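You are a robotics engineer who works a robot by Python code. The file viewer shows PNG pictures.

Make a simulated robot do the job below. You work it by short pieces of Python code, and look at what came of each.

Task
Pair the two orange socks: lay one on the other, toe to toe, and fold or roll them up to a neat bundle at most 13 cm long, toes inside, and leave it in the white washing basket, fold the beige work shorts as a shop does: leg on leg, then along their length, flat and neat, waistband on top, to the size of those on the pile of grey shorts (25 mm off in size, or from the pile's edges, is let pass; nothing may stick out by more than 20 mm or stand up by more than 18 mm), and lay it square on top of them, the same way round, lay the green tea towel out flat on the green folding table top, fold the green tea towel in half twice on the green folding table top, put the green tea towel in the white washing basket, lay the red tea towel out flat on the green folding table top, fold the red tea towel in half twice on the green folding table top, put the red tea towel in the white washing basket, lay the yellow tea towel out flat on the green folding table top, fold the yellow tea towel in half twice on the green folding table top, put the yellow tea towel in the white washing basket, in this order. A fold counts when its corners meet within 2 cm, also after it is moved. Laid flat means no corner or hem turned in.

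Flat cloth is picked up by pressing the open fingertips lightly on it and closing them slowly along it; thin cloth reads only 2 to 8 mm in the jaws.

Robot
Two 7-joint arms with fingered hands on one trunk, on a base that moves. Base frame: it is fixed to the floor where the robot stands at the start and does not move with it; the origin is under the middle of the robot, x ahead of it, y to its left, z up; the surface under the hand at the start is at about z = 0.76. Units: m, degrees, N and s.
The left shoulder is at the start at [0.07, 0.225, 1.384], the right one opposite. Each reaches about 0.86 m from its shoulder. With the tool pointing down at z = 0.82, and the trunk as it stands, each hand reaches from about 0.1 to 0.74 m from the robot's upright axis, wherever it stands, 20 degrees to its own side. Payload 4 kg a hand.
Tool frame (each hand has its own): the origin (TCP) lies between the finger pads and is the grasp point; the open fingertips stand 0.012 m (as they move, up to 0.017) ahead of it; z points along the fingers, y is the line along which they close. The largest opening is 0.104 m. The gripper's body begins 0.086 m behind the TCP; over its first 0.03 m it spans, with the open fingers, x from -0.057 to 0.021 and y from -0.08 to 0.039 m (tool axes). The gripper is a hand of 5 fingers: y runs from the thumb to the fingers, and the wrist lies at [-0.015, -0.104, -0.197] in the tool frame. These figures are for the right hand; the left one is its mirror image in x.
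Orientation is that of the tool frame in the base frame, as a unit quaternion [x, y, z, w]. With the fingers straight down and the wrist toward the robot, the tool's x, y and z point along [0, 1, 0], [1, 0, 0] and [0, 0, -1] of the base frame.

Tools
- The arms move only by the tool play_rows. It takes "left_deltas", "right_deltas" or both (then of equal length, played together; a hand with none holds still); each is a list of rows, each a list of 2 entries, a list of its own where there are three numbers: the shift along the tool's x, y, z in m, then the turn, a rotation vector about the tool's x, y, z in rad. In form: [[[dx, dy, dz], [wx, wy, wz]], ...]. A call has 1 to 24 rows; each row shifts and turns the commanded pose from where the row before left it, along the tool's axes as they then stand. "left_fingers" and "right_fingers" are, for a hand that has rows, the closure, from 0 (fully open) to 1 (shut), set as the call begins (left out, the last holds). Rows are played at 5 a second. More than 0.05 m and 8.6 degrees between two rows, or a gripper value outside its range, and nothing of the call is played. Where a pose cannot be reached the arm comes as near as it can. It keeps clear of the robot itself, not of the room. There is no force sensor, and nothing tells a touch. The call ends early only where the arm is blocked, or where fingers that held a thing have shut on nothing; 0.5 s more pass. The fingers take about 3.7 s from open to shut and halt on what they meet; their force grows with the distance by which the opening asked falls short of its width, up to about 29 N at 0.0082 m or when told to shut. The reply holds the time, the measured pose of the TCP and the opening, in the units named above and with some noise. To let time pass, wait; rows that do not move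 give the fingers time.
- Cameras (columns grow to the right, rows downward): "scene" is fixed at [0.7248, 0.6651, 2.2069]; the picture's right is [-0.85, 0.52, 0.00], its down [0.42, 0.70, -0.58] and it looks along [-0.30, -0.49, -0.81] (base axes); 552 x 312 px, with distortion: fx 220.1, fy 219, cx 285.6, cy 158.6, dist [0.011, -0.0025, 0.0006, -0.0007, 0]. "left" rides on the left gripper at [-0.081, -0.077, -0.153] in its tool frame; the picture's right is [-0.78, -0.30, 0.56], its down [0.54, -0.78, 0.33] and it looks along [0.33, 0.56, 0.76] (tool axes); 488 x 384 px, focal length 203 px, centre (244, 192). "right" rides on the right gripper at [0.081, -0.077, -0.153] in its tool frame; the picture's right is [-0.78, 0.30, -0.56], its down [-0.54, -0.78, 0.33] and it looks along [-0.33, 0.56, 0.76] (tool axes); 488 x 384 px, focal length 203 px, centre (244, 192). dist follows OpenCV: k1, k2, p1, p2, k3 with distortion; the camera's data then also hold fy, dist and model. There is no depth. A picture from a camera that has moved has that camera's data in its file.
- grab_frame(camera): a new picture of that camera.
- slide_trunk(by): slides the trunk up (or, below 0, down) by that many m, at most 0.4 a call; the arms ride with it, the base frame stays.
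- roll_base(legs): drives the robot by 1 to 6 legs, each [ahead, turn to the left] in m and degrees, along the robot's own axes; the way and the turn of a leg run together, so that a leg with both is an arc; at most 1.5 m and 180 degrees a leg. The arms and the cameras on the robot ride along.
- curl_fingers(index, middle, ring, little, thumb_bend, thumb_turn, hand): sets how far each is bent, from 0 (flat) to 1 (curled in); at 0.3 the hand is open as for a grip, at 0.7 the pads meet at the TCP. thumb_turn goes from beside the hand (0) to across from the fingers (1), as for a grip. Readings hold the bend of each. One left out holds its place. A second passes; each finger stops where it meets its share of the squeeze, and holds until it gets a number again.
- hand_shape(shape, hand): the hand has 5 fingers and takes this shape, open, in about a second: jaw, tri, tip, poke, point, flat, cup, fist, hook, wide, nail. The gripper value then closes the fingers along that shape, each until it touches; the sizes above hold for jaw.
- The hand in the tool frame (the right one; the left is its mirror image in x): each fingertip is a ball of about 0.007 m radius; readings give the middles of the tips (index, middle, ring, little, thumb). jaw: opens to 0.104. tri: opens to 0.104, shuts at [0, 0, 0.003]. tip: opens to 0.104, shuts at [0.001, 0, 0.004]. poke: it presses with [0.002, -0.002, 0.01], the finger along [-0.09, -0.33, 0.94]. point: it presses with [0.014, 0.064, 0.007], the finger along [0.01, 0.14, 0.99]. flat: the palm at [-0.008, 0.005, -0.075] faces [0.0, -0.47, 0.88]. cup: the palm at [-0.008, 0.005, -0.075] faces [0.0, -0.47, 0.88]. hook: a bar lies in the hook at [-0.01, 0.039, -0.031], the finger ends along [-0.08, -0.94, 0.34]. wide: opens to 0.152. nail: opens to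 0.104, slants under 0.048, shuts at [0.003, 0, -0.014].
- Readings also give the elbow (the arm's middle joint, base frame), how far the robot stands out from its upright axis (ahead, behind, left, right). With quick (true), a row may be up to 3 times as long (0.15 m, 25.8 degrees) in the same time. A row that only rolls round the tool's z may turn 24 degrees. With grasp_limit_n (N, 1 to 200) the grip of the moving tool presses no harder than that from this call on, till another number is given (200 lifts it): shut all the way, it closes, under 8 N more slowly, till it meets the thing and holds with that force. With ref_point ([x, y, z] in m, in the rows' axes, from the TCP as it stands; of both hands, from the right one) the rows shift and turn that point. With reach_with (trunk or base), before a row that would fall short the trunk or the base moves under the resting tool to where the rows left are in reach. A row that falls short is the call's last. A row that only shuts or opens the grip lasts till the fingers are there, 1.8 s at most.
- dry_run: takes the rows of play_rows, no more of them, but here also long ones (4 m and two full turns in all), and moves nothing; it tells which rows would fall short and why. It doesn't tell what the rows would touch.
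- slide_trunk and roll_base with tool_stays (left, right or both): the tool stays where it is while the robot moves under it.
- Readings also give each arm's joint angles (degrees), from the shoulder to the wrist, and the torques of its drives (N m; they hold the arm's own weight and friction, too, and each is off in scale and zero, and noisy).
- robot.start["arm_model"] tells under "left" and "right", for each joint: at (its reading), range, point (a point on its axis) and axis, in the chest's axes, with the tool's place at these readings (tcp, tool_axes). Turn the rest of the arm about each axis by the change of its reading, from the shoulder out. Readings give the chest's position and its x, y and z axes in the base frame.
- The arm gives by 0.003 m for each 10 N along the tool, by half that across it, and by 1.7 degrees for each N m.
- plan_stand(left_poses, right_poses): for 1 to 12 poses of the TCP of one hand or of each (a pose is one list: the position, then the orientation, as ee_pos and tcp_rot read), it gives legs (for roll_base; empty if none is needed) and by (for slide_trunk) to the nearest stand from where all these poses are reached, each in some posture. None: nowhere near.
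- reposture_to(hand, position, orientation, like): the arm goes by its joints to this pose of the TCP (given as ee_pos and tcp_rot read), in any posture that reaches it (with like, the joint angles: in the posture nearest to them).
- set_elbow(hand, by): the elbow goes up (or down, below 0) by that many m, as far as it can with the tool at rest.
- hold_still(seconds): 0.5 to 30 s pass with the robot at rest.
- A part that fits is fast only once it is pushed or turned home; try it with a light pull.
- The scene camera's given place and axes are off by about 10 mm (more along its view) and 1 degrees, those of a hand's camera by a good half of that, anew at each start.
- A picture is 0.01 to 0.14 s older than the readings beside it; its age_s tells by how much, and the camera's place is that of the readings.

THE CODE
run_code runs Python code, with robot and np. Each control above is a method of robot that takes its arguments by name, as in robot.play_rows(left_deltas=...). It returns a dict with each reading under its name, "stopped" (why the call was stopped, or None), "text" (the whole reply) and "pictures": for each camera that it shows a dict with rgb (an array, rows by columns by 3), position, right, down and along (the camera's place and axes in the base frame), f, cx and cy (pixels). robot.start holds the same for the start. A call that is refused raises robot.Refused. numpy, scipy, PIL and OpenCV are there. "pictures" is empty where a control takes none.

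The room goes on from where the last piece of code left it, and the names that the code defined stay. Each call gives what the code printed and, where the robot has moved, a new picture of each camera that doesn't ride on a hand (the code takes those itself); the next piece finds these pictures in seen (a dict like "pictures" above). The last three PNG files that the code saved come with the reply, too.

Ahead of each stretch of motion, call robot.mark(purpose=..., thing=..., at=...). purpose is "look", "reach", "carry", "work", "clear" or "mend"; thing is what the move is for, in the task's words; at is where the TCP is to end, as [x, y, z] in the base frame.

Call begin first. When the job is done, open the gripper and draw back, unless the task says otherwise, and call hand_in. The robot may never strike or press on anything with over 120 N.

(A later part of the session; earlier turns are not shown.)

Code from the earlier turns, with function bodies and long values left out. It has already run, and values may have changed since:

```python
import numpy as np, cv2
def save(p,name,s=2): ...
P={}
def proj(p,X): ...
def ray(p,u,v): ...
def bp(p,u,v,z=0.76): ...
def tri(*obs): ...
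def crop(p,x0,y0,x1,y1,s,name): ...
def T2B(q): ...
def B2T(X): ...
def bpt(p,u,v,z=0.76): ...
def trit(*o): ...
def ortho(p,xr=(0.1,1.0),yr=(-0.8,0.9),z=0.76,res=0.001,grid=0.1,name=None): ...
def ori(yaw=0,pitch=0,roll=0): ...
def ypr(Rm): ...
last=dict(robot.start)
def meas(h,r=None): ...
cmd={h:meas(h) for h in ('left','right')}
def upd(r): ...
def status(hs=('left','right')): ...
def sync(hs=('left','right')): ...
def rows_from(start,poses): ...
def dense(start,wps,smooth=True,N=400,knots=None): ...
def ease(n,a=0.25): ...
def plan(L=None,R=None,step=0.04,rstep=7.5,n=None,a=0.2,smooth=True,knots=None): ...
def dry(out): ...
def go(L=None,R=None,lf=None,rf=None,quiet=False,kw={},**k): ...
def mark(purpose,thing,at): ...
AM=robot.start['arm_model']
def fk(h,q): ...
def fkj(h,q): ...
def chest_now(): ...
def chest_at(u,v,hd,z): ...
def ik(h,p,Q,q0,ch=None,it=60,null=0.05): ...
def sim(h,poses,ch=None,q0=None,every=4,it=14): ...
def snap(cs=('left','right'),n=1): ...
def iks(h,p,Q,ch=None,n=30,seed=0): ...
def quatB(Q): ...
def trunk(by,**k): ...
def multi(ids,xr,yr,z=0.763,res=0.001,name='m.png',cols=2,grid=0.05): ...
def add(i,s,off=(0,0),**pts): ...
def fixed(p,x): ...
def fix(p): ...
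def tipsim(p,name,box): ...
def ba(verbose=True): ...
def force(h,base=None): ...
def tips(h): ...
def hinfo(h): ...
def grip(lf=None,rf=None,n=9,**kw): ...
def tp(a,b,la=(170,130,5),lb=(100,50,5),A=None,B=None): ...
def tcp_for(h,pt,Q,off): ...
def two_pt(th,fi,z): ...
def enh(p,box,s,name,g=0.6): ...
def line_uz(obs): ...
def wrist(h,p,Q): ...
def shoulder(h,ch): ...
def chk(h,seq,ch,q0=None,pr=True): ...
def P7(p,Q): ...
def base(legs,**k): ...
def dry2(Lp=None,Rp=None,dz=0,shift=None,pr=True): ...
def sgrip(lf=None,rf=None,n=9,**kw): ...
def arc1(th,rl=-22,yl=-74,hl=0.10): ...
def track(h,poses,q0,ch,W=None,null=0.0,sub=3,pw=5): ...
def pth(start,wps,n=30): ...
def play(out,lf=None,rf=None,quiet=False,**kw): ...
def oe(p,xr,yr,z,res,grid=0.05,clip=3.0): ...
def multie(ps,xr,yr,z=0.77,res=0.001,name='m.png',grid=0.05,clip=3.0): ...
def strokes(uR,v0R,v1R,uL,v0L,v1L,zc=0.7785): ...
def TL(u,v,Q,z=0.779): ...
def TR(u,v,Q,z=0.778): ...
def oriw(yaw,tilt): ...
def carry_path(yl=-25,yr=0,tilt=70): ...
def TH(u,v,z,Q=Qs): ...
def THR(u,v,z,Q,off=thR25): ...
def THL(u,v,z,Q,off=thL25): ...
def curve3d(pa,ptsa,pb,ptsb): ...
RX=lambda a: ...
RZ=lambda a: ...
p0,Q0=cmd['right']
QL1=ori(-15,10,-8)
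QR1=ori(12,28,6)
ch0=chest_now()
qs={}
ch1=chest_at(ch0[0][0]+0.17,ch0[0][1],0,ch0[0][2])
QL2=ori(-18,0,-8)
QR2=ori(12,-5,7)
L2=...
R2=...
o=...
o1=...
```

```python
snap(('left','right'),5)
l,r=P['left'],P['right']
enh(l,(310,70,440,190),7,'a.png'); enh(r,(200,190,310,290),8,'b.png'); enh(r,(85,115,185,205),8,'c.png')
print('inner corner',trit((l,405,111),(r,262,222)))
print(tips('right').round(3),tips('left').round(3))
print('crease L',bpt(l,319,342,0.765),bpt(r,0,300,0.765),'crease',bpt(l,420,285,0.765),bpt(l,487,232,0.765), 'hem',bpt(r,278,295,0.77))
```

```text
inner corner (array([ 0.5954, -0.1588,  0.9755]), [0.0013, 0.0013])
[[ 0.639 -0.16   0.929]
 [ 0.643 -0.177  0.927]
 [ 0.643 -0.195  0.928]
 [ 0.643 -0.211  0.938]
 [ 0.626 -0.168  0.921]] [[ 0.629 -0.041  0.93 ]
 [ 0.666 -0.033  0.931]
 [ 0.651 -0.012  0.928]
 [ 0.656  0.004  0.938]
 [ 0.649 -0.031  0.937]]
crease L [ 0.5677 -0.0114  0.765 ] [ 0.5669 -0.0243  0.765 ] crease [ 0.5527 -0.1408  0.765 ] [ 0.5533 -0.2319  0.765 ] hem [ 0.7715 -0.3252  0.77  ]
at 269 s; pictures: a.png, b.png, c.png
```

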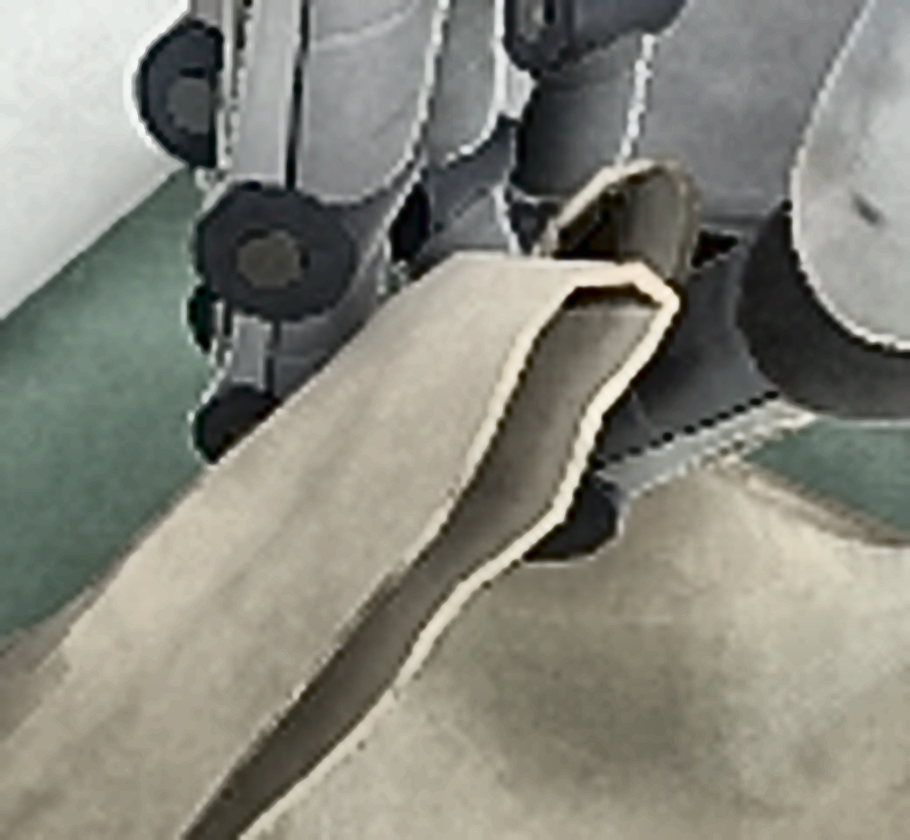

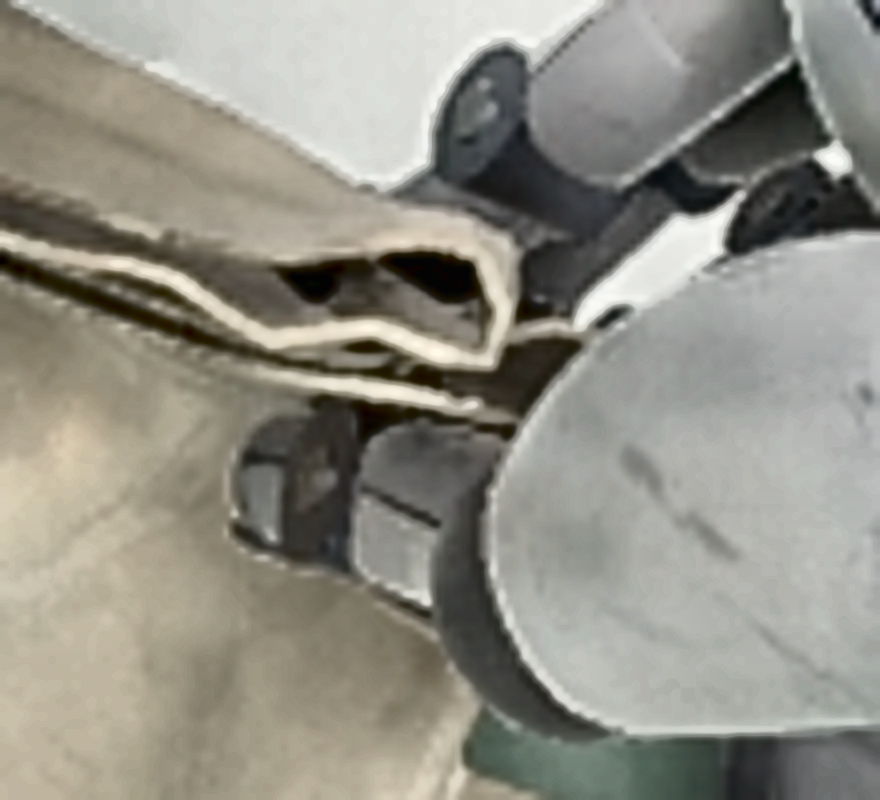

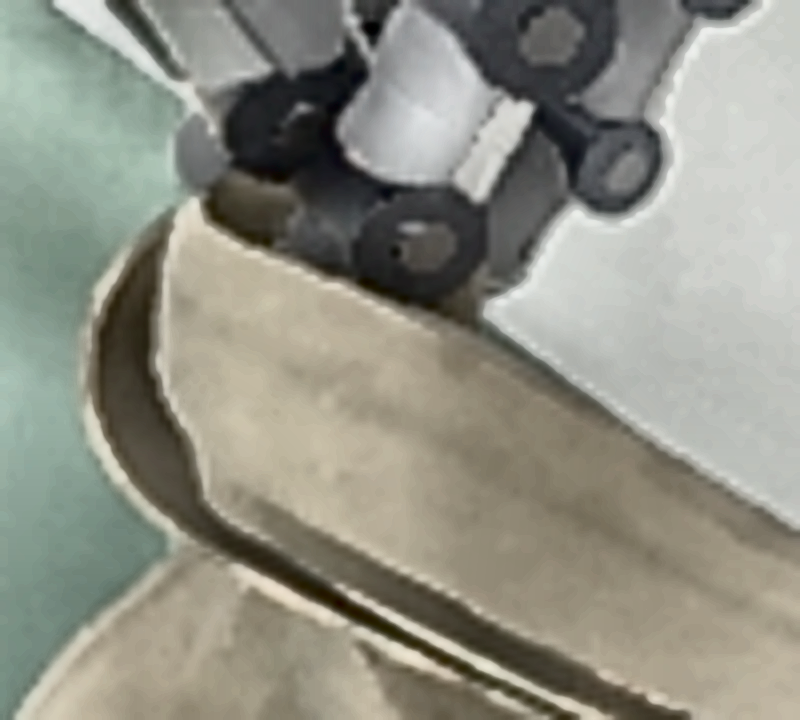

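```python
QL2=ori(-18,-3,-8); QR2=ori(10,-14,7)
o2=plan(L=[([0.688,-0.036,0.87],ori(-17,4,-8)),([0.723,-0.036,0.815],QL2),([0.738,-0.036,0.788],QL2)],R=[([0.697,-0.167,0.873],ori(12,8,7)),([0.735,-0.167,0.815],ori(10,-8,7)),([0.752,-0.167,0.786],QR2)],n=15,knots=[0,0.45,0.8,1])
if 'every' in str(robot.dry_run(left_deltas=rows_from(cmd['left'],o2['left']),right_deltas=rows_from(cmd['right'],o2['right']))['text']):
    play(o2)
    snap(('left','right'),3)
    save(P['left'],'l.png',2); save(P['right'],'r.png',2)
    multie([P['left'],P['right']],(0.50,0.90),(-0.38,0.05),z=0.770,res=0.0006,name='m.png')
else: dry(o2)
```

```text
left T [ 0.739  -0.0365  0.7902] ypr [-17.9  -2.8  -8.2] err mm [ 1.  -0.5  2.2] gap 0.0066 elbow [0.51  0.302 1.017] q [47.9, 9.3, -74.3, 77.4, 26.2, -59.0, 55.0]
right T [ 0.7528 -0.1657  0.7867] ypr [ 10.2 -14.    6.9] err mm [0.8 1.3 0.7] gap 0.0 elbow [ 0.45  -0.383  1.051] q [43.8, 40.4, -60.8, 83.9, 51.3, -59.4, 31.3]
 t 272.7 base [0.1983, -0.0083, -14.4] chest [0.1919 0.0432 1.2334] stopped None
at 273 s; pictures: scene, l.png, r.png, m.png
```

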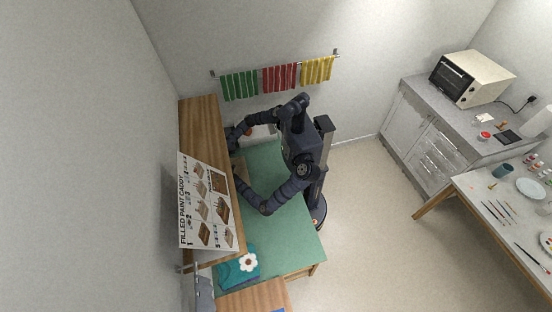

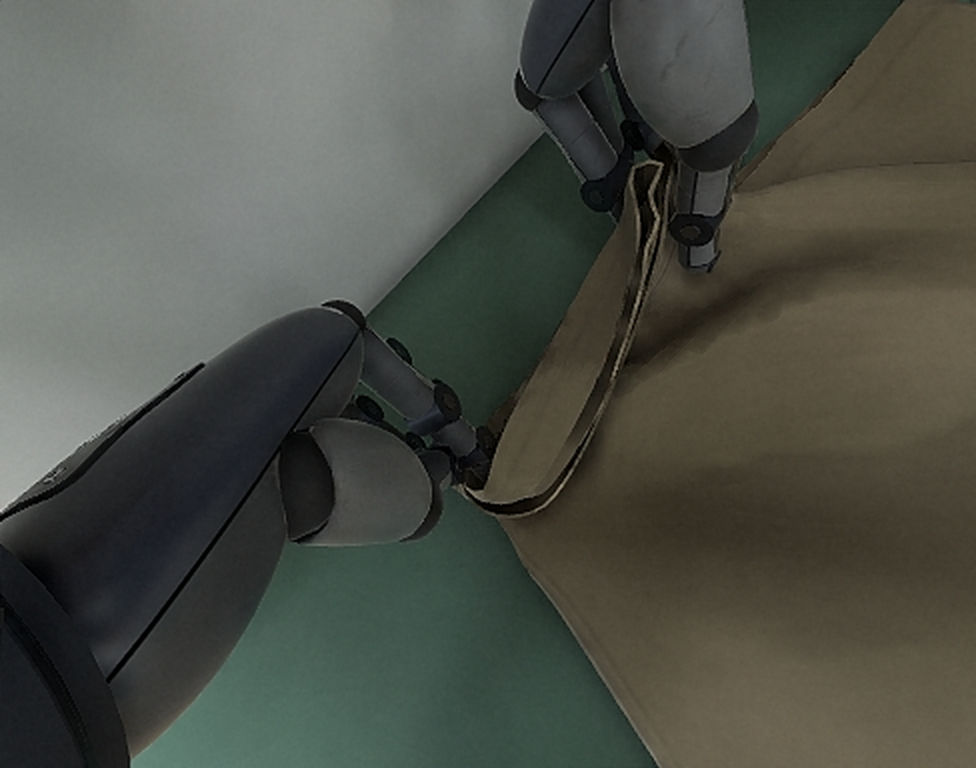

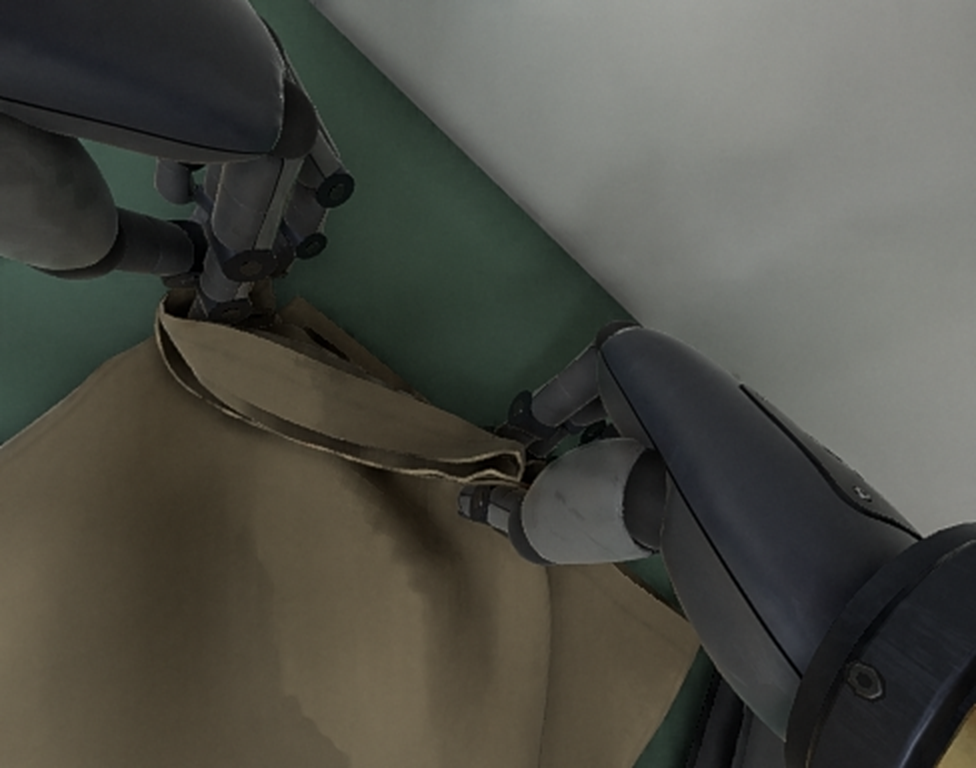

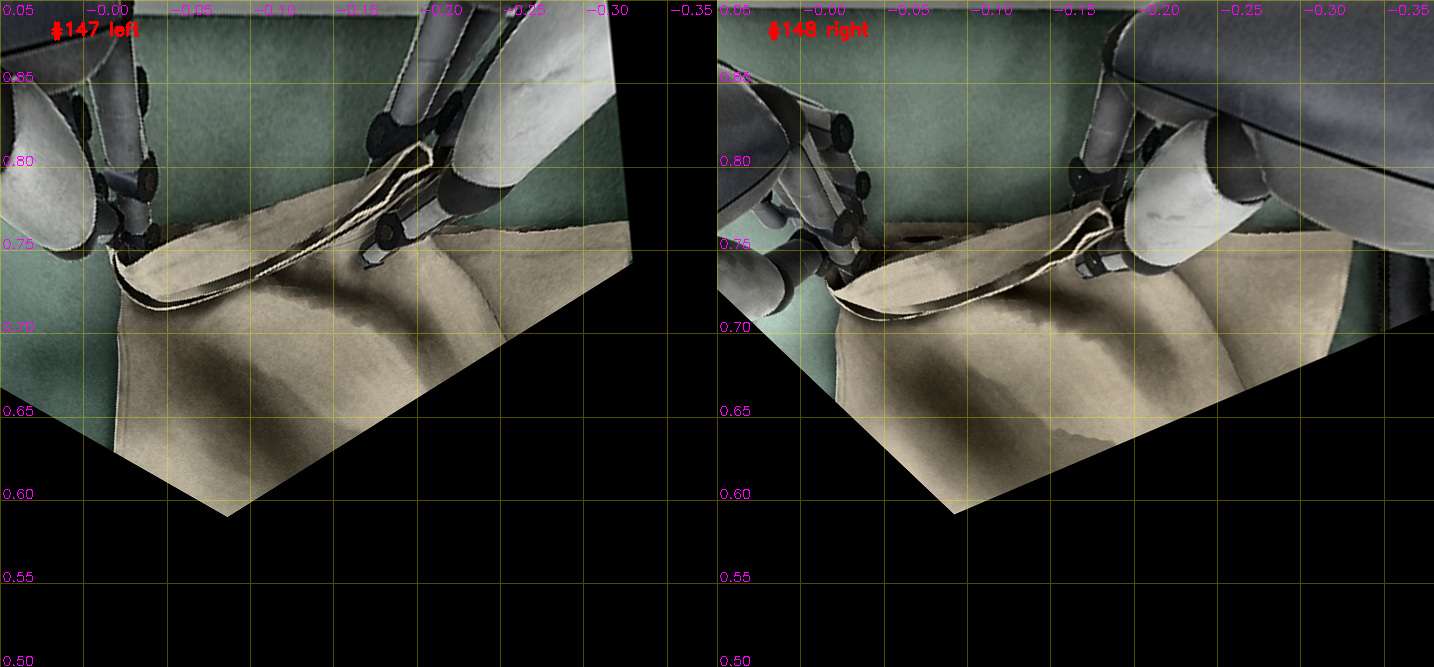

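```python
l,r=P['left'],P['right']
print('inner corner',trit((l,326,81),(r,260,228)))
go(L=[([0.744,-0.029,0.794],QL2)],R=[([0.758,-0.165,0.788],QR2)],n=3)
mark('clear','beige work shorts',[0.75,-0.01,0.86])
sgrip(0.5,None,n=6)
try: go(L=[([0.748,-0.024,0.825],QL2),([0.735,0.0,0.865],ori(-25,5,-8))],step=0.015)
except RuntimeError as e: print(e)
snap(('left','right'),3)
save(P['left'],'l.png',2); save(P['right'],'r.png',2)
multie([P['left'],P['right']],(0.50,0.90),(-0.38,0.05),z=0.770,res=0.0006,name='m.png')
```

```text
inner corner (array([ 0.7516, -0.1553,  0.8379]), [0.0008, 0.0008])
left T [ 0.7442 -0.032   0.7946] ypr [-17.9  -3.   -8.2] err mm [ 0.2 -3.   0.6] gap 0.0064 elbow [0.512 0.306 1.02 ] q [48.5, 9.9, -73.8, 77.5, 27.3, -59.0, 54.0]
right T [ 0.7574 -0.1645  0.7867] ypr [ 10.2 -14.3   7. ] err mm [-0.6  0.5 -1.3] gap 0.0 elbow [ 0.455 -0.378  1.05 ] q [44.3, 39.6, -60.8, 82.6, 51.5, -59.7, 30.8]
 t 273.6 base [0.1983, -0.0083, -14.4] chest [0.1921 0.0428 1.2333] stopped None
left T [ 0.7353 -0.0005  0.8646] ypr [-25.2   5.1  -8. ] err mm [ 0.3 -0.5 -0.4] gap 0.0522 elbow [0.509 0.369 1.038] q [50.4, 21.2, -72.5, 95.5, 28.4, -58.7, 50.9]
 t 277.8 base [0.1983, -0.0083, -14.4] chest [0.1925 0.0429 1.2338] stopped None
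at 278 s; pictures: scene, l.png, r.png, m.png
```

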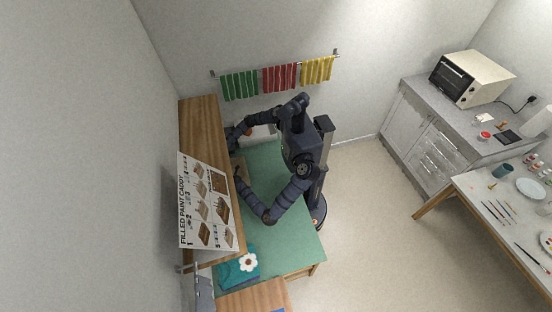

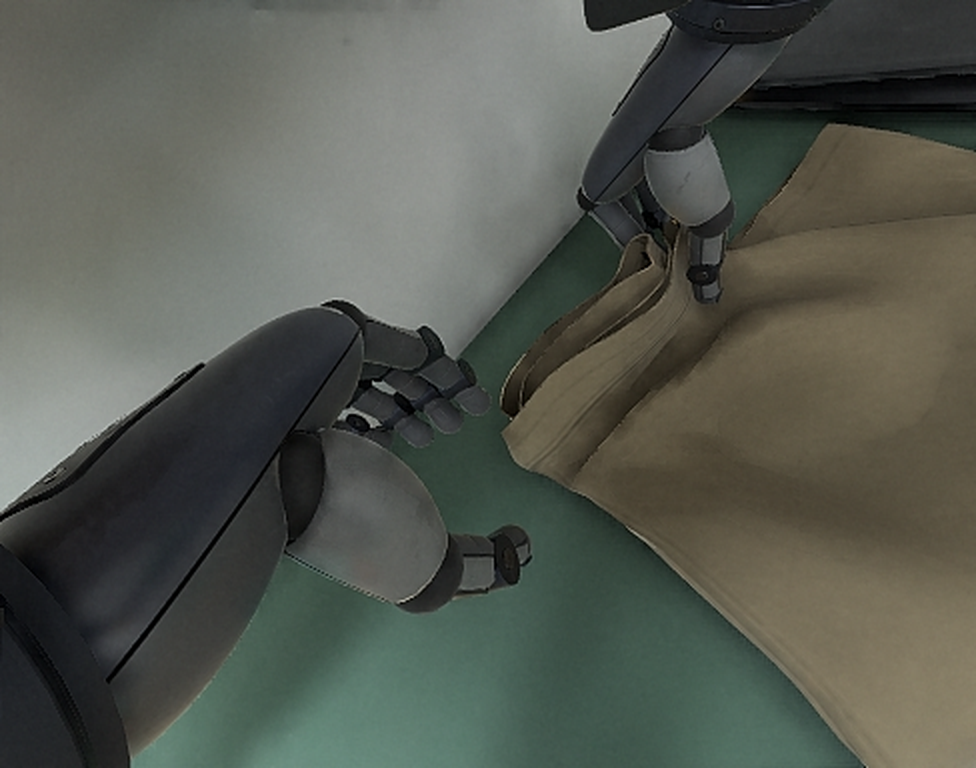

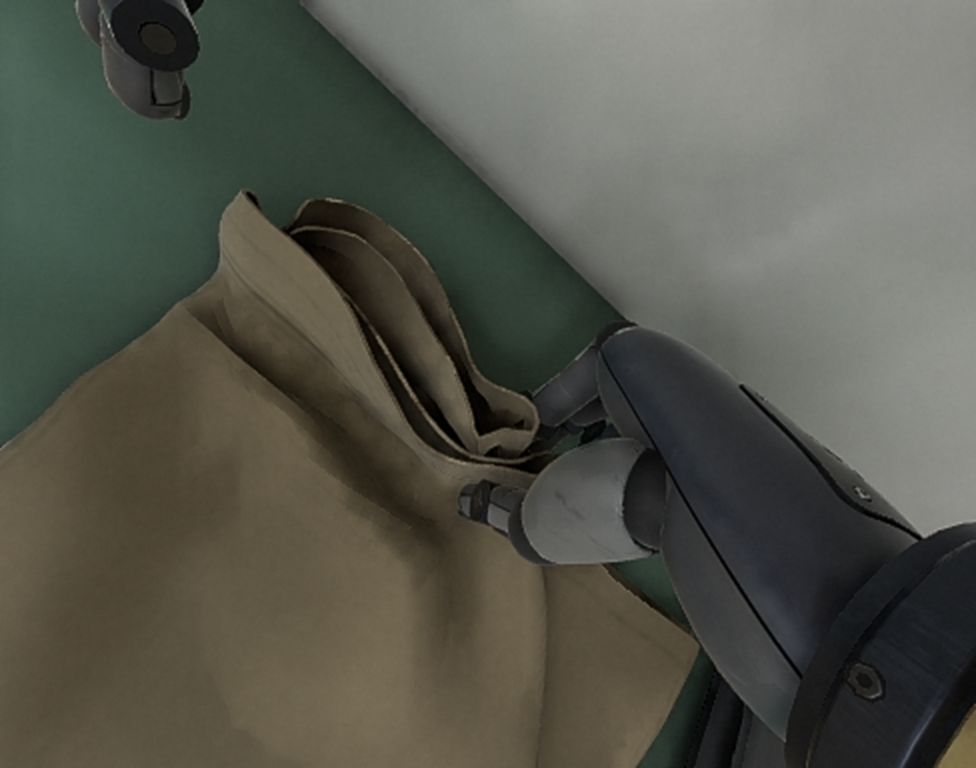

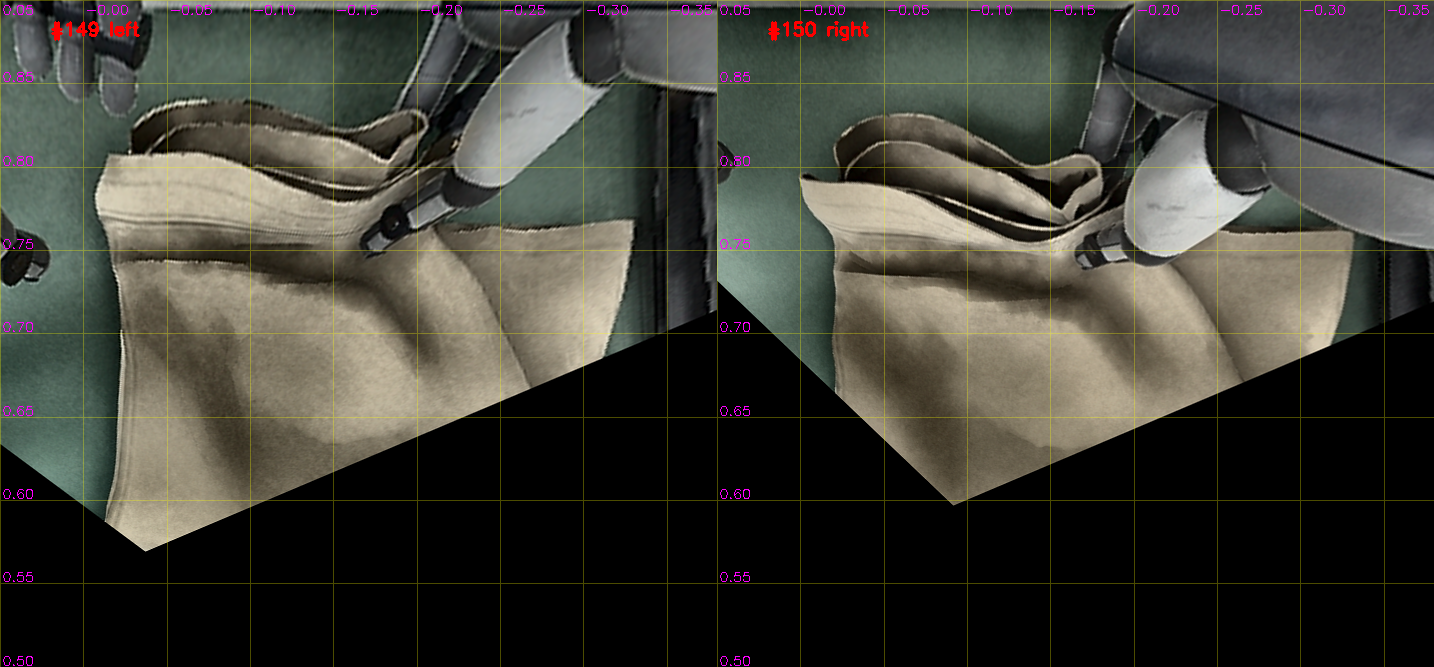

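```python
mark('clear','beige work shorts',[0.76,-0.19,0.87])
o=plan(R=[([0.790,-0.168,0.792],ori(10,-10,7))],n=8)
try: play(o,rf=0.4)
except RuntimeError as e: print(e)
try: go(R=[([0.80,-0.172,0.82],ori(10,0,5)),([0.755,-0.19,0.875],ori(15,10,5))],step=0.02)
except RuntimeError as e: print(e)
snap(('left','right'),3)
save(P['left'],'l.png',2); save(P['right'],'r.png',2)
multie([P['left'],P['right']],(0.50,0.90),(-0.38,0.05),z=0.770,res=0.0006,name='m.png')
```

```text
right T [ 0.7905 -0.1685  0.7907] ypr [ 10.3 -10.1   7.1] err mm [ 0.5 -0.5 -1.3] gap 0.062 elbow [ 0.464 -0.372  1.054] q [46.3, 38.0, -61.1, 77.6, 51.8, -55.0, 28.0]
 t 279.9 base [0.1983, -0.0083, -14.4] chest [0.1925 0.0429 1.2335] stopped None
right T [ 0.7557 -0.1896  0.8748] ypr [14.9  9.7  5.2] err mm [ 0.7  0.4 -0.2] gap 0.062 elbow [ 0.389 -0.447  1.081] q [36.5, 55.9, -54.5, 105.3, 38.7, -43.1, 38.0]
 t 282.4 base [0.1983, -0.0083, -14.4] chest [0.1926 0.0429 1.2335] stopped None
at 282 s; pictures: scene, l.png, r.png, m.png
```

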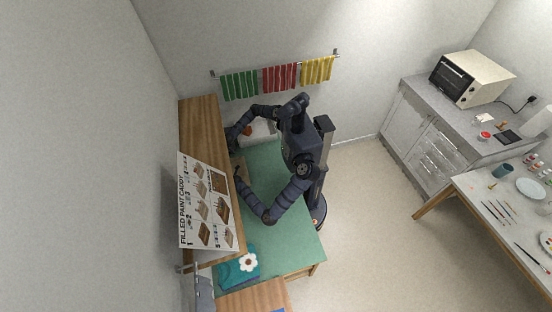

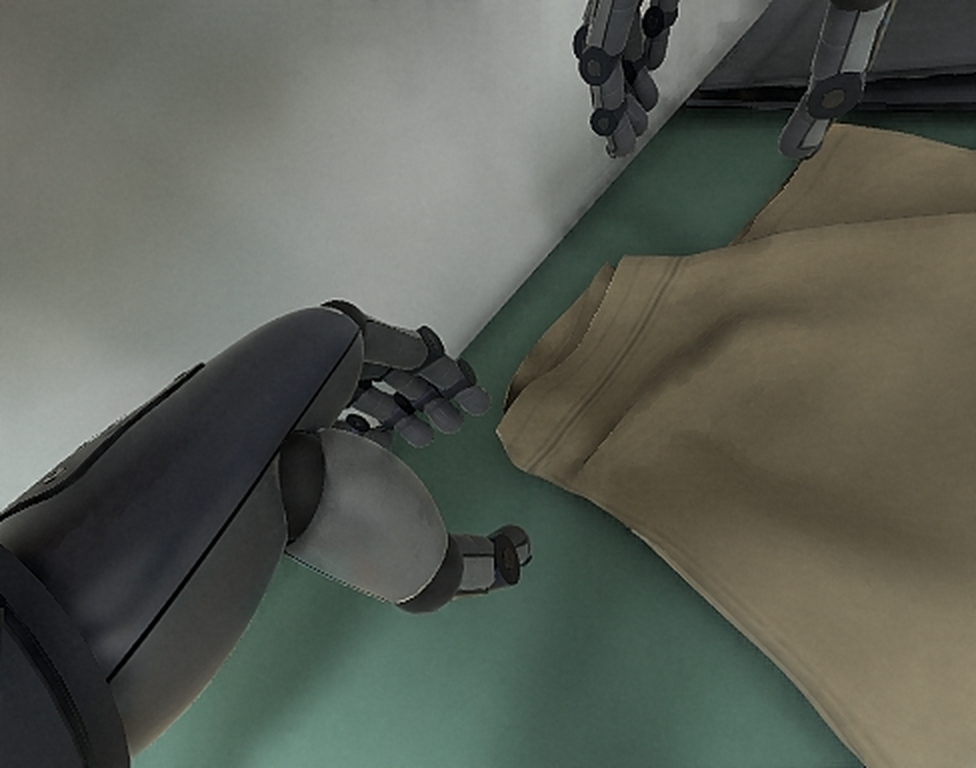

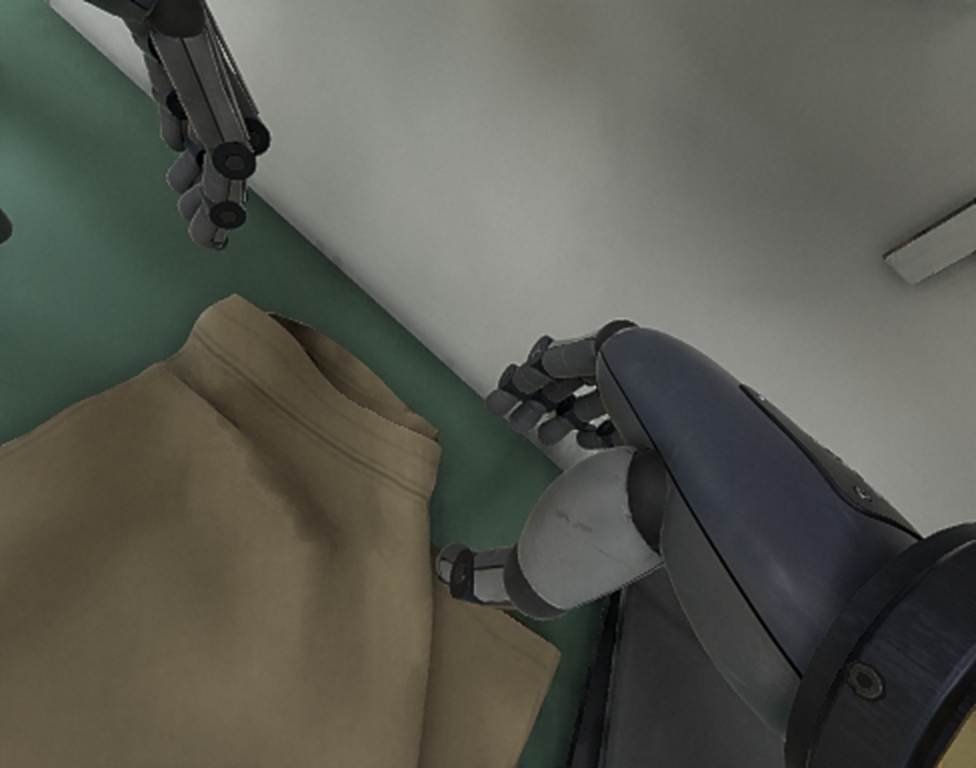

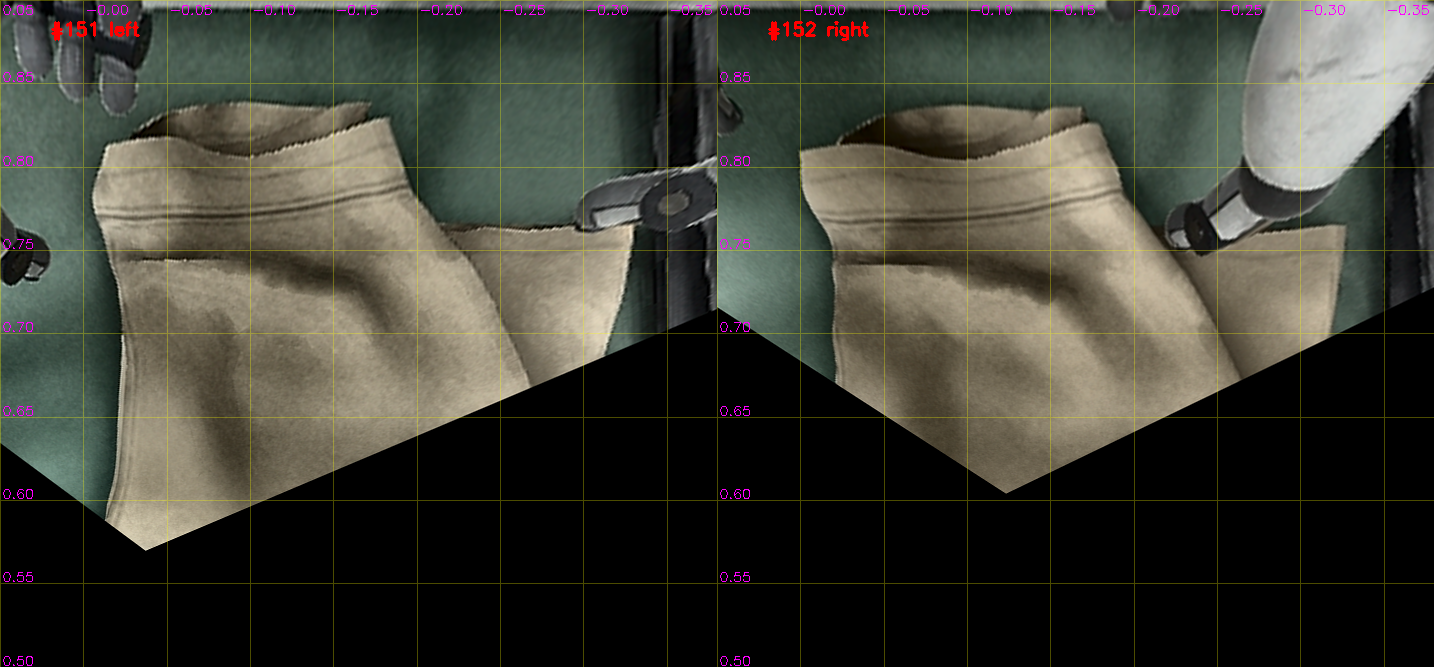

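```python
def seg_pts(pts,n=8):
    sh,el,wr=pts[1],pts[3],pts[5]
    return np.vstack([sh+(el-sh)*t for t in np.linspace(0.3,1,n)]+[el+(wr-el)*t for t in np.linspace(0,1,n)])
def boxd(p,lo,hi): return np.linalg.norm(np.maximum(0,np.maximum(np.array(lo)-p,p-np.array(hi))),axis=-1)
TOW=([-0.33,-0.70,1.09],[0.60,-0.585,1.32]); SHELF=([0.635,-0.57,1.165],[0.9,0.56,1.19]); BASK=([0.25,-0.64,0.76],[0.58,-0.385,0.845])
def carry2(yl0=-12,yl=-35,yr0=0,yr=-20,tilt=60,pe=0):
    Lw=[([0.60,-0.04,0.775],ori(yl0,5)),([0.68,-0.045,0.90],ori(yl0,30)),([0.77,-0.09,1.035],ori(yl0-8,tilt)),([0.85,-0.378,1.03],ori(yl,tilt)),([0.755,-0.378,0.92],ori(yl,30)),([0.645,-0.378,0.805],ori(yl,pe))]
    Rw=[([0.60,-0.245,0.775],ori(yr0,5)),([0.68,-0.25,0.90],ori(yr0,30)),([0.77,-0.295,1.035],ori(yr0-5,tilt)),([0.85,-0.583,1.03],ori(yr,tilt)),([0.755,-0.583,0.92],ori(yr,30)),([0.645,-0.583,0.805],ori(yr,pe))]
    return Lw,Rw
def evalstand(bu,bv,hd,z,pr=False,**k):
    Lw,Rw=carry2(**k); res={}; ch0=chest_now(); ch=chest_at(bu,bv,hd,z)
    for h,W in (('left',Lw),('right',Rw)):
        hov=(np.array(W[0][0])+[0,0,0.06+ch0[0][2]-z],W[0][1])
        q=track(h,pth(cmd[h],[hov],10),last[h+'_joint angles'],ch0)[-1][0]
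        for t in np.linspace(0.1,1,10): q=track(h,[hov],q,chest_at(ch0[0][0]+(bu-ch0[0][0])*t,ch0[0][1]+(bv-ch0[0][1])*t,hd*t,ch0[0][2]))[-1][0]
        pp=pth((np.array(W[0][0])+[0,0,0.06],W[0][1]),W,50); o=track(h,pp,q,ch)
        rg=np.array(AM[h]['range']); Qs_=np.array([x[0] for x in o]); mg=np.minimum(Qs_-rg[:,0],rg[:,1]-Qs_).min(0)
        A=np.array([seg_pts(x[1]) for x in o])
        res[h]=dict(err=max(x[2] for x in o),mg=mg.min(),j=int(mg.argmin())+1,tow=boxd(A,*TOW).min(),shelf=boxd(A,*SHELF).min(),wall=A[...,1].min()+0.675,bask=boxd(A,*BASK).min(),pp=pp,o=o)
    print((bu,bv,hd,z),k,' | '.join('%s err %.3f mg %.0f(j%d) tow %.3f shelf %.3f wall %.3f bask %.3f'%(h[0],r['err'],r['mg'],r['j'],r['tow'],r['shelf'],r['wall'],r['bask']) for h,r in res.items()))
    return res,ch
for st in [(0.194,0.041,-22),(0.194,0.041,-30),(0.194,0.041,-38),(0.215,0.03,-25),(0.215,0.03,-32)]:
    for z in (1.15,1.08):
        evalstand(*st,z)
```

```text
(0.194, 0.041, -22, 1.15) {} l err 0.000 mg 4(j2) tow 0.293 shelf 0.109 wall 0.369 bask 0.176 | r err 0.000 mg 22(j4) tow 0.062 shelf 0.110 wall 0.114 bask 0.083
(0.194, 0.041, -22, 1.08) {} l err 0.005 mg 1(j6) tow 0.293 shelf 0.109 wall 0.369 bask 0.176 | r err 0.000 mg 17(j4) tow 0.071 shelf 0.110 wall 0.114 bask 0.053
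(0.194, 0.041, -30, 1.15) {} l err 0.000 mg 5(j4) tow 0.293 shelf 0.109 wall 0.369 bask 0.176 | r err 0.000 mg 29(j4) tow 0.065 shelf 0.110 wall 0.114 bask 0.075
(0.194, 0.041, -30, 1.08) {} l err 0.016 mg 1(j4) tow 0.293 shelf 0.102 wall 0.369 bask 0.176 | r err 0.000 mg 23(j4) tow 0.071 shelf 0.110 wall 0.114 bask 0.045
(0.194, 0.041, -38, 1.15) {} l err 0.009 mg 1(j4) tow 0.293 shelf 0.106 wall 0.369 bask 0.176 | r err 0.197 mg 1(j3) tow 0.069 shelf 0.085 wall 0.136 bask 0.081
(0.194, 0.041, -38, 1.08) {} l err 0.035 mg 1(j4) tow 0.293 shelf 0.086 wall 0.369 bask 0.176 | r err 0.000 mg 29(j4) tow 0.071 shelf 0.110 wall 0.114 bask 0.046
(0.215, 0.03, -25, 1.15) {} l err 0.000 mg 4(j6) tow 0.293 shelf 0.104 wall 0.369 bask 0.176 | r err 0.000 mg 20(j4) tow 0.059 shelf 0.110 wall 0.114 bask 0.078
(0.215, 0.03, -25, 1.08) {} l err 0.020 mg 1(j4) tow 0.293 shelf 0.079 wall 0.369 bask 0.176 | r err 0.000 mg 15(j4) tow 0.071 shelf 0.110 wall 0.114 bask 0.046
(0.215, 0.03, -32, 1.15) {} l err 0.006 mg 1(j4) tow 0.293 shelf 0.100 wall 0.369 bask 0.176 | r err 0.000 mg 26(j4) tow 0.063 shelf 0.110 wall 0.114 bask 0.071
(0.215, 0.03, -32, 1.08) {} l err 0.032 mg 1(j4) tow 0.293 shelf 0.034 wall 0.369 bask 0.176 | r err 0.000 mg 20(j4) tow 0.071 shelf 0.110 wall 0.114 bask 0.038
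at 282 s; pictures: none, as the robot has not moved
```

```python
def carry2(yl0=-15,yl=-30,rl0=-10,rl=-20,yr0=0,yr=-12,rr=0,tilt=55,pe=0,ur=0.845):
    Lw=[([0.60,-0.04,0.775],ori(yl0,5,rl0)),([0.68,-0.045,0.90],ori(yl0,30,rl0)),([0.77,-0.09,1.035],ori(yl0,tilt,rl0)),([ur,-0.378,1.03],ori(yl,tilt,rl)),([0.755,-0.378,0.92],ori(yl,30,rl)),([0.645,-0.378,0.805],ori(yl,pe,rl))]
    Rw=[([0.60,-0.245,0.775],ori(yr0,5)),([0.68,-0.25,0.90],ori(yr0,30)),([0.77,-0.295,1.035],ori(yr0,tilt)),([ur,-0.583,1.03],ori(yr,tilt,rr)),([0.755,-0.583,0.92],ori(yr,30,rr)),([0.645,-0.583,0.805],ori(yr,pe,rr))]
    return Lw,Rw
for st,k in [((0.194,0.041,-25,1.17),{}),((0.194,0.041,-25,1.20),{}),((0.194,0.041,-28,1.17),dict(rr=-12)),((0.21,0.034,-28,1.17),dict(rr=-12,yr=-8)),((0.21,0.034,-28,1.17),dict(rr=-12,yr=-8,rl=-28,yl=-25))]:
    res,ch=evalstand(*st,**k)
    for h in res:
        o=res[h]['o']; pp=res[h]['pp']
        print('    ',h,[(pp[i][0].round(2).tolist(),o[i][0].round(0).astype(int).tolist(),o[i][1][3].round(2).tolist()) for i in (2,33,49)])
```

```text
(0.194, 0.041, -25, 1.17) {} l err 0.000 mg 8(j4) tow 0.346 shelf 0.108 wall 0.420 bask 0.192 | r err 0.216 mg 1(j3) tow 0.041 shelf 0.076 wall 0.110 bask 0.106
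     left [([0.6, -0.04, 0.78], [27, 41, -72, 129, -3, -85, 90], [0.55, 0.34, 0.94]), ([0.84, -0.38, 1.03], [64, 5, -68, 65, -31, -33, 97], [0.63, 0.1, 1.03]), ([0.64, -0.38, 0.8], [58, -5, -77, 65, 27, -58, 76], [0.59, 0.05, 1.0])]
     right [([0.6, -0.24, 0.78], [33, 39, -62, 114, 20, -61, 43], [0.22, -0.43, 0.95]), ([0.84, -0.58, 1.03], [66, 34, -59, 50, 14, 3, 50], [0.33, -0.46, 1.07]), ([0.64, -0.58, 0.8], [112, 35, -146, 74, 20, 11, 113], [0.32, -0.47, 1.26])]
(0.194, 0.041, -25, 1.2) {} l err 0.000 mg 11(j4) tow 0.346 shelf 0.102 wall 0.420 bask 0.192 | r err 0.163 mg 1(j3) tow 0.041 shelf 0.098 wall 0.108 bask 0.122
     left [([0.6, -0.04, 0.78], [25, 40, -73, 125, -7, -81, 91], [0.54, 0.35, 0.96]), ([0.84, -0.38, 1.03], [61, 4, -68, 62, -38, -31, 103], [0.62, 0.09, 1.05]), ([0.64, -0.38, 0.8], [56, -6, -78, 61, 25, -53, 77], [0.58, 0.05, 1.02])]
     right [([0.6, -0.24, 0.78], [31, 38, -62, 110, 17, -57, 43], [0.22, -0.43, 0.97]), ([0.84, -0.58, 1.03], [62, 31, -53, 47, 5, 6, 54], [0.33, -0.45, 1.08]), ([0.64, -0.58, 0.8], [103, 34, -146, 66, 21, 11, 111], [0.34, -0.47, 1.25])]
(0.194, 0.041, -28, 1.17) {'rr': -12} l err 0.000 mg 6(j4) tow 0.346 shelf 0.108 wall 0.420 bask 0.192 | r err 0.000 mg 29(j4) tow 0.078 shelf 0.098 wall 0.139 bask 0.102
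     left [([0.6, -0.04, 0.78], [26, 44, -71, 131, -4, -86, 92], [0.56, 0.34, 0.95]), ([0.84, -0.38, 1.03], [63, 9, -67, 69, -30, -35, 96], [0.64, 0.1, 1.03]), ([0.64, -0.38, 0.8], [57, -1, -75, 69, 25, -59, 78], [0.6, 0.06, 0.99])]
     right [([0.6, -0.24, 0.78], [35, 35, -63, 111, 21, -61, 40], [0.22, -0.43, 0.95]), ([0.84, -0.58, 1.03], [59, 22, -39, 52, -5, -9, 42], [0.34, -0.42, 1.03]), ([0.64, -0.58, 0.81], [68, 45, -83, 68, 57, -42, 15], [0.25, -0.49, 1.08])]
(0.21, 0.034, -28, 1.17) {'rr': -12, 'yr': -8} l err 0.000 mg 3(j4) tow 0.346 shelf 0.108 wall 0.420 bask 0.192 | r err 0.000 mg 26(j4) tow 0.065 shelf 0.098 wall 0.133 bask 0.101
     left [([0.6, -0.04, 0.78], [24, 44, -73, 133, -7, -87, 94], [0.57, 0.34, 0.94]), ([0.84, -0.38, 1.03], [62, 11, -68, 74, -28, -38, 95], [0.66, 0.1, 1.02]), ([0.64, -0.38, 0.8], [55, 0, -75, 73, 23, -62, 80], [0.61, 0.06, 0.99])]
     right [([0.6, -0.24, 0.78], [34, 37, -63, 114, 19, -63, 42], [0.22, -0.43, 0.95]), ([0.84, -0.58, 1.03], [59, 28, -45, 58, 1, -7, 44], [0.33, -0.45, 1.03]), ([0.64, -0.58, 0.8], [76, 48, -99, 73, 64, -35, 16], [0.26, -0.51, 1.11])]
(0.21, 0.034, -28, 1.17) {'rr': -12, 'yr': -8, 'rl': -28, 'yl': -25} l err 0.000 mg 3(j4) tow 0.367 shelf 0.109 wall 0.437 bask 0.195 | r err 0.000 mg 26(j4) tow 0.065 shelf 0.098 wall 0.133 bask 0.101
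     left [([0.6, -0.04, 0.78], [24, 44, -73, 133, -7, -87, 94], [0.57, 0.34, 0.94]), ([0.84, -0.38, 1.03], [60, 11, -66, 74, -32, -35, 102], [0.65, 0.11, 1.02]), ([0.64, -0.38, 0.8], [52, 3, -74, 76, 19, -58, 89], [0.61, 0.07, 0.97])]
     right [([0.6, -0.24, 0.78], [34, 37, -63, 114, 19, -63, 42], [0.22, -0.43, 0.95]), ([0.84, -0.58, 1.03], [59, 28, -45, 58, 1, -7, 44], [0.33, -0.45, 1.03]), ([0.64, -0.58, 0.8], [76, 48, -99, 73, 64, -35, 16], [0.26, -0.51, 1.11])]
at 282 s; pictures: none, as the robot has not moved
```

```python
def carry2(yl0=-12,yl=-28,rl0=-8,rl=-20,yr0=0,yr=-16,rr=-12,tilt=55,pe=0,ur=0.845):
    Lw=[([0.60,-0.04,0.775],ori(yl0,5,rl0)),([0.70,-0.05,0.90],ori(yl0,20,rl0)),([0.80,-0.12,1.03],ori(yl0,tilt,rl0)),([ur,-0.378,1.03],ori(yl,tilt,rl)),([0.755,-0.378,0.92],ori(yl,25,rl)),([0.645,-0.378,0.805],ori(yl,pe,rl))]
    Rw=[([0.60,-0.245,0.775],ori(yr0,5)),([0.70,-0.255,0.90],ori(yr0,20)),([0.80,-0.325,1.03],ori(yr0-5,tilt)),([ur,-0.583,1.03],ori(yr,tilt,rr)),([0.755,-0.583,0.92],ori(yr,25,rr)),([0.645,-0.583,0.805],ori(yr,pe,rr))]
    return Lw,Rw
for st,k in [((0.194,0.041,-27,1.18),{}),((0.194,0.041,-27,1.18),dict(yr=-20)),((0.194,0.041,-25,1.17),dict(yr=-20))]:
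    res,ch=evalstand(*st,**k)
    for h in res:
        o=res[h]['o']; pp=res[h]['pp']
        print('    ',h,[(pp[i][0].round(2).tolist(),o[i][0].round(0).astype(int).tolist(),o[i][1][3].round(2).tolist()) for i in (2,15,33,49)])
    dry2(res['left']['pp'],res['right']['pp'],shift=ch)
```

```text
(0.194, 0.041, -27, 1.18) {} l err 0.000 mg 12(j4) tow 0.344 shelf 0.102 wall 0.418 bask 0.190 | r err 0.000 mg 30(j4) tow 0.085 shelf 0.090 wall 0.146 bask 0.111
     left [([0.6, -0.04, 0.78], [26, 40, -73, 128, -6, -89, 93], [0.56, 0.33, 0.94]), ([0.76, -0.08, 0.99], [47, 42, -65, 129, -13, -89, 82], [0.62, 0.31, 1.01]), ([0.84, -0.38, 1.03], [64, 7, -70, 67, -29, -37, 99], [0.64, 0.09, 1.04]), ([0.65, -0.38, 0.8], [57, -3, -77, 67, 24, -59, 81], [0.59, 0.05, 1.0])]
     right [([0.6, -0.25, 0.78], [34, 36, -63, 111, 20, -60, 41], [0.22, -0.43, 0.96]), ([0.76, -0.28, 0.99], [46, 28, -51, 104, 10, -47, 43], [0.29, -0.42, 0.98]), ([0.84, -0.58, 1.03], [56, 21, -34, 55, -14, -14, 45], [0.35, -0.41, 1.02]), ([0.65, -0.58, 0.8], [59, 44, -69, 68, 48, -47, 17], [0.25, -0.48, 1.06])]
   every row is in reach
(0.194, 0.041, -27, 1.18) {'yr': -20} l err 0.000 mg 12(j4) tow 0.344 shelf 0.102 wall 0.418 bask 0.190 | r err 0.000 mg 30(j4) tow 0.094 shelf 0.090 wall 0.152 bask 0.111
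     left [([0.6, -0.04, 0.78], [26, 40, -73, 128, -6, -89, 93], [0.56, 0.33, 0.94]), ([0.76, -0.08, 0.99], [47, 42, -65, 129, -13, -89, 82], [0.62, 0.31, 1.01]), ([0.84, -0.38, 1.03], [64, 7, -70, 67, -29, -37, 99], [0.64, 0.09, 1.04]), ([0.65, -0.38, 0.8], [57, -3, -77, 67, 24, -59, 81], [0.59, 0.05, 1.0])]
     right [([0.6, -0.25, 0.78], [34, 36, -63, 111, 20, -60, 41], [0.22, -0.43, 0.96]), ([0.76, -0.28, 0.99], [46, 28, -51, 104, 10, -47, 43], [0.29, -0.42, 0.98]), ([0.84, -0.58, 1.03], [55, 18, -29, 55, -22, -18, 47], [0.35, -0.4, 1.01]), ([0.65, -0.58, 0.8], [52, 41, -55, 69, 40, -54, 17], [0.25, -0.47, 1.03])]
   every row is in reach
(0.194, 0.041, -25, 1.17) {'yr': -20} l err 0.000 mg 12(j4) tow 0.344 shelf 0.102 wall 0.418 bask 0.190 | r err 0.000 mg 27(j4) tow 0.094 shelf 0.090 wall 0.152 bask 0.108
     left [([0.6, -0.04, 0.78], [28, 38, -73, 128, -4, -90, 91], [0.55, 0.33, 0.93]), ([0.76, -0.08, 0.99], [49, 39, -65, 128, -12, -89, 80], [0.62, 0.3, 1.0]), ([0.84, -0.38, 1.03], [66, 4, -71, 65, -28, -36, 98], [0.63, 0.09, 1.04]), ([0.65, -0.38, 0.8], [58, -5, -78, 65, 25, -59, 79], [0.59, 0.05, 1.0])]
     right [([0.6, -0.25, 0.78], [33, 39, -61, 114, 20, -61, 43], [0.22, -0.43, 0.95]), ([0.76, -0.28, 0.99], [46, 31, -50, 107, 10, -49, 44], [0.3, -0.43, 0.98]), ([0.84, -0.58, 1.03], [55, 22, -31, 59, -19, -21, 48], [0.35, -0.41, 1.01]), ([0.65, -0.58, 0.8], [51, 45, -55, 72, 41, -55, 19], [0.25, -0.48, 1.03])]
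   every row is in reach
at 282 s; pictures: scene
```

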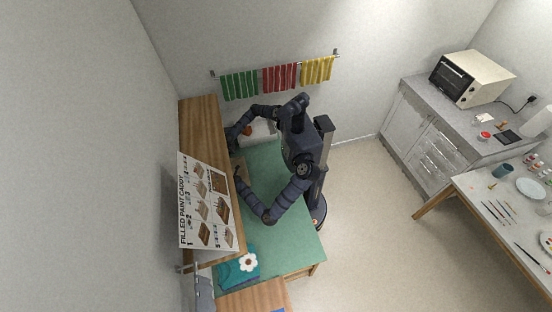

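```python
QLc=ori(-12,5,-8); QRc=ori(0,5,0)
mark('reach','beige work shorts',[0.60,-0.245,0.78])
o=plan(L=[([0.595,-0.04,0.89],QLc)],R=[([0.595,-0.245,0.89],QRc)],step=0.025)
dry(o); play(o,lf=0.3,rf=0.3)
snap(('left','right'),3)
save(P['left'],'l.png',2); save(P['right'],'r.png',2)
multie([P['left'],P['right']],(0.50,0.90),(-0.38,0.05),z=0.770,res=0.0006,name='m.png')
```

```text
every row is in reach
left fingertips at the last pose, as now bent (base frame): [[0.594, -0.207, 0.889], [0.602, -0.192, 0.887], [0.609, -0.176, 0.889], [0.618, -0.162, 0.898], [0.537, -0.172, 0.884]]
right fingertips at the last pose, as now bent (base frame): [[0.555, -0.388, 0.889], [0.551, -0.405, 0.889], [0.548, -0.42, 0.893], [0.545, -0.435, 0.905], [0.479, -0.375, 0.884]]
left T [ 0.596  -0.0409  0.8892] ypr [-12.2   5.1  -8.3] err mm [ 1.  -0.9 -0.8] gap 0.0716 elbow [0.479 0.326 0.991] q [41.0, 13.7, -78.0, 117.6, 6.0, -89.8, 75.2]
right T [ 0.5955 -0.2453  0.8898] ypr [-0.   4.9 -0. ] err mm [ 0.5 -0.3 -0.2] gap 0.0716 elbow [ 0.297 -0.502  1.159] q [16.5, 78.3, -49.9, 136.6, 16.4, -58.5, 73.4]
 t 284.6 base [0.1983, -0.0083, -14.4] chest [0.1926 0.0428 1.2333] stopped None
at 285 s; pictures: scene, l.png, r.png, m.png
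```

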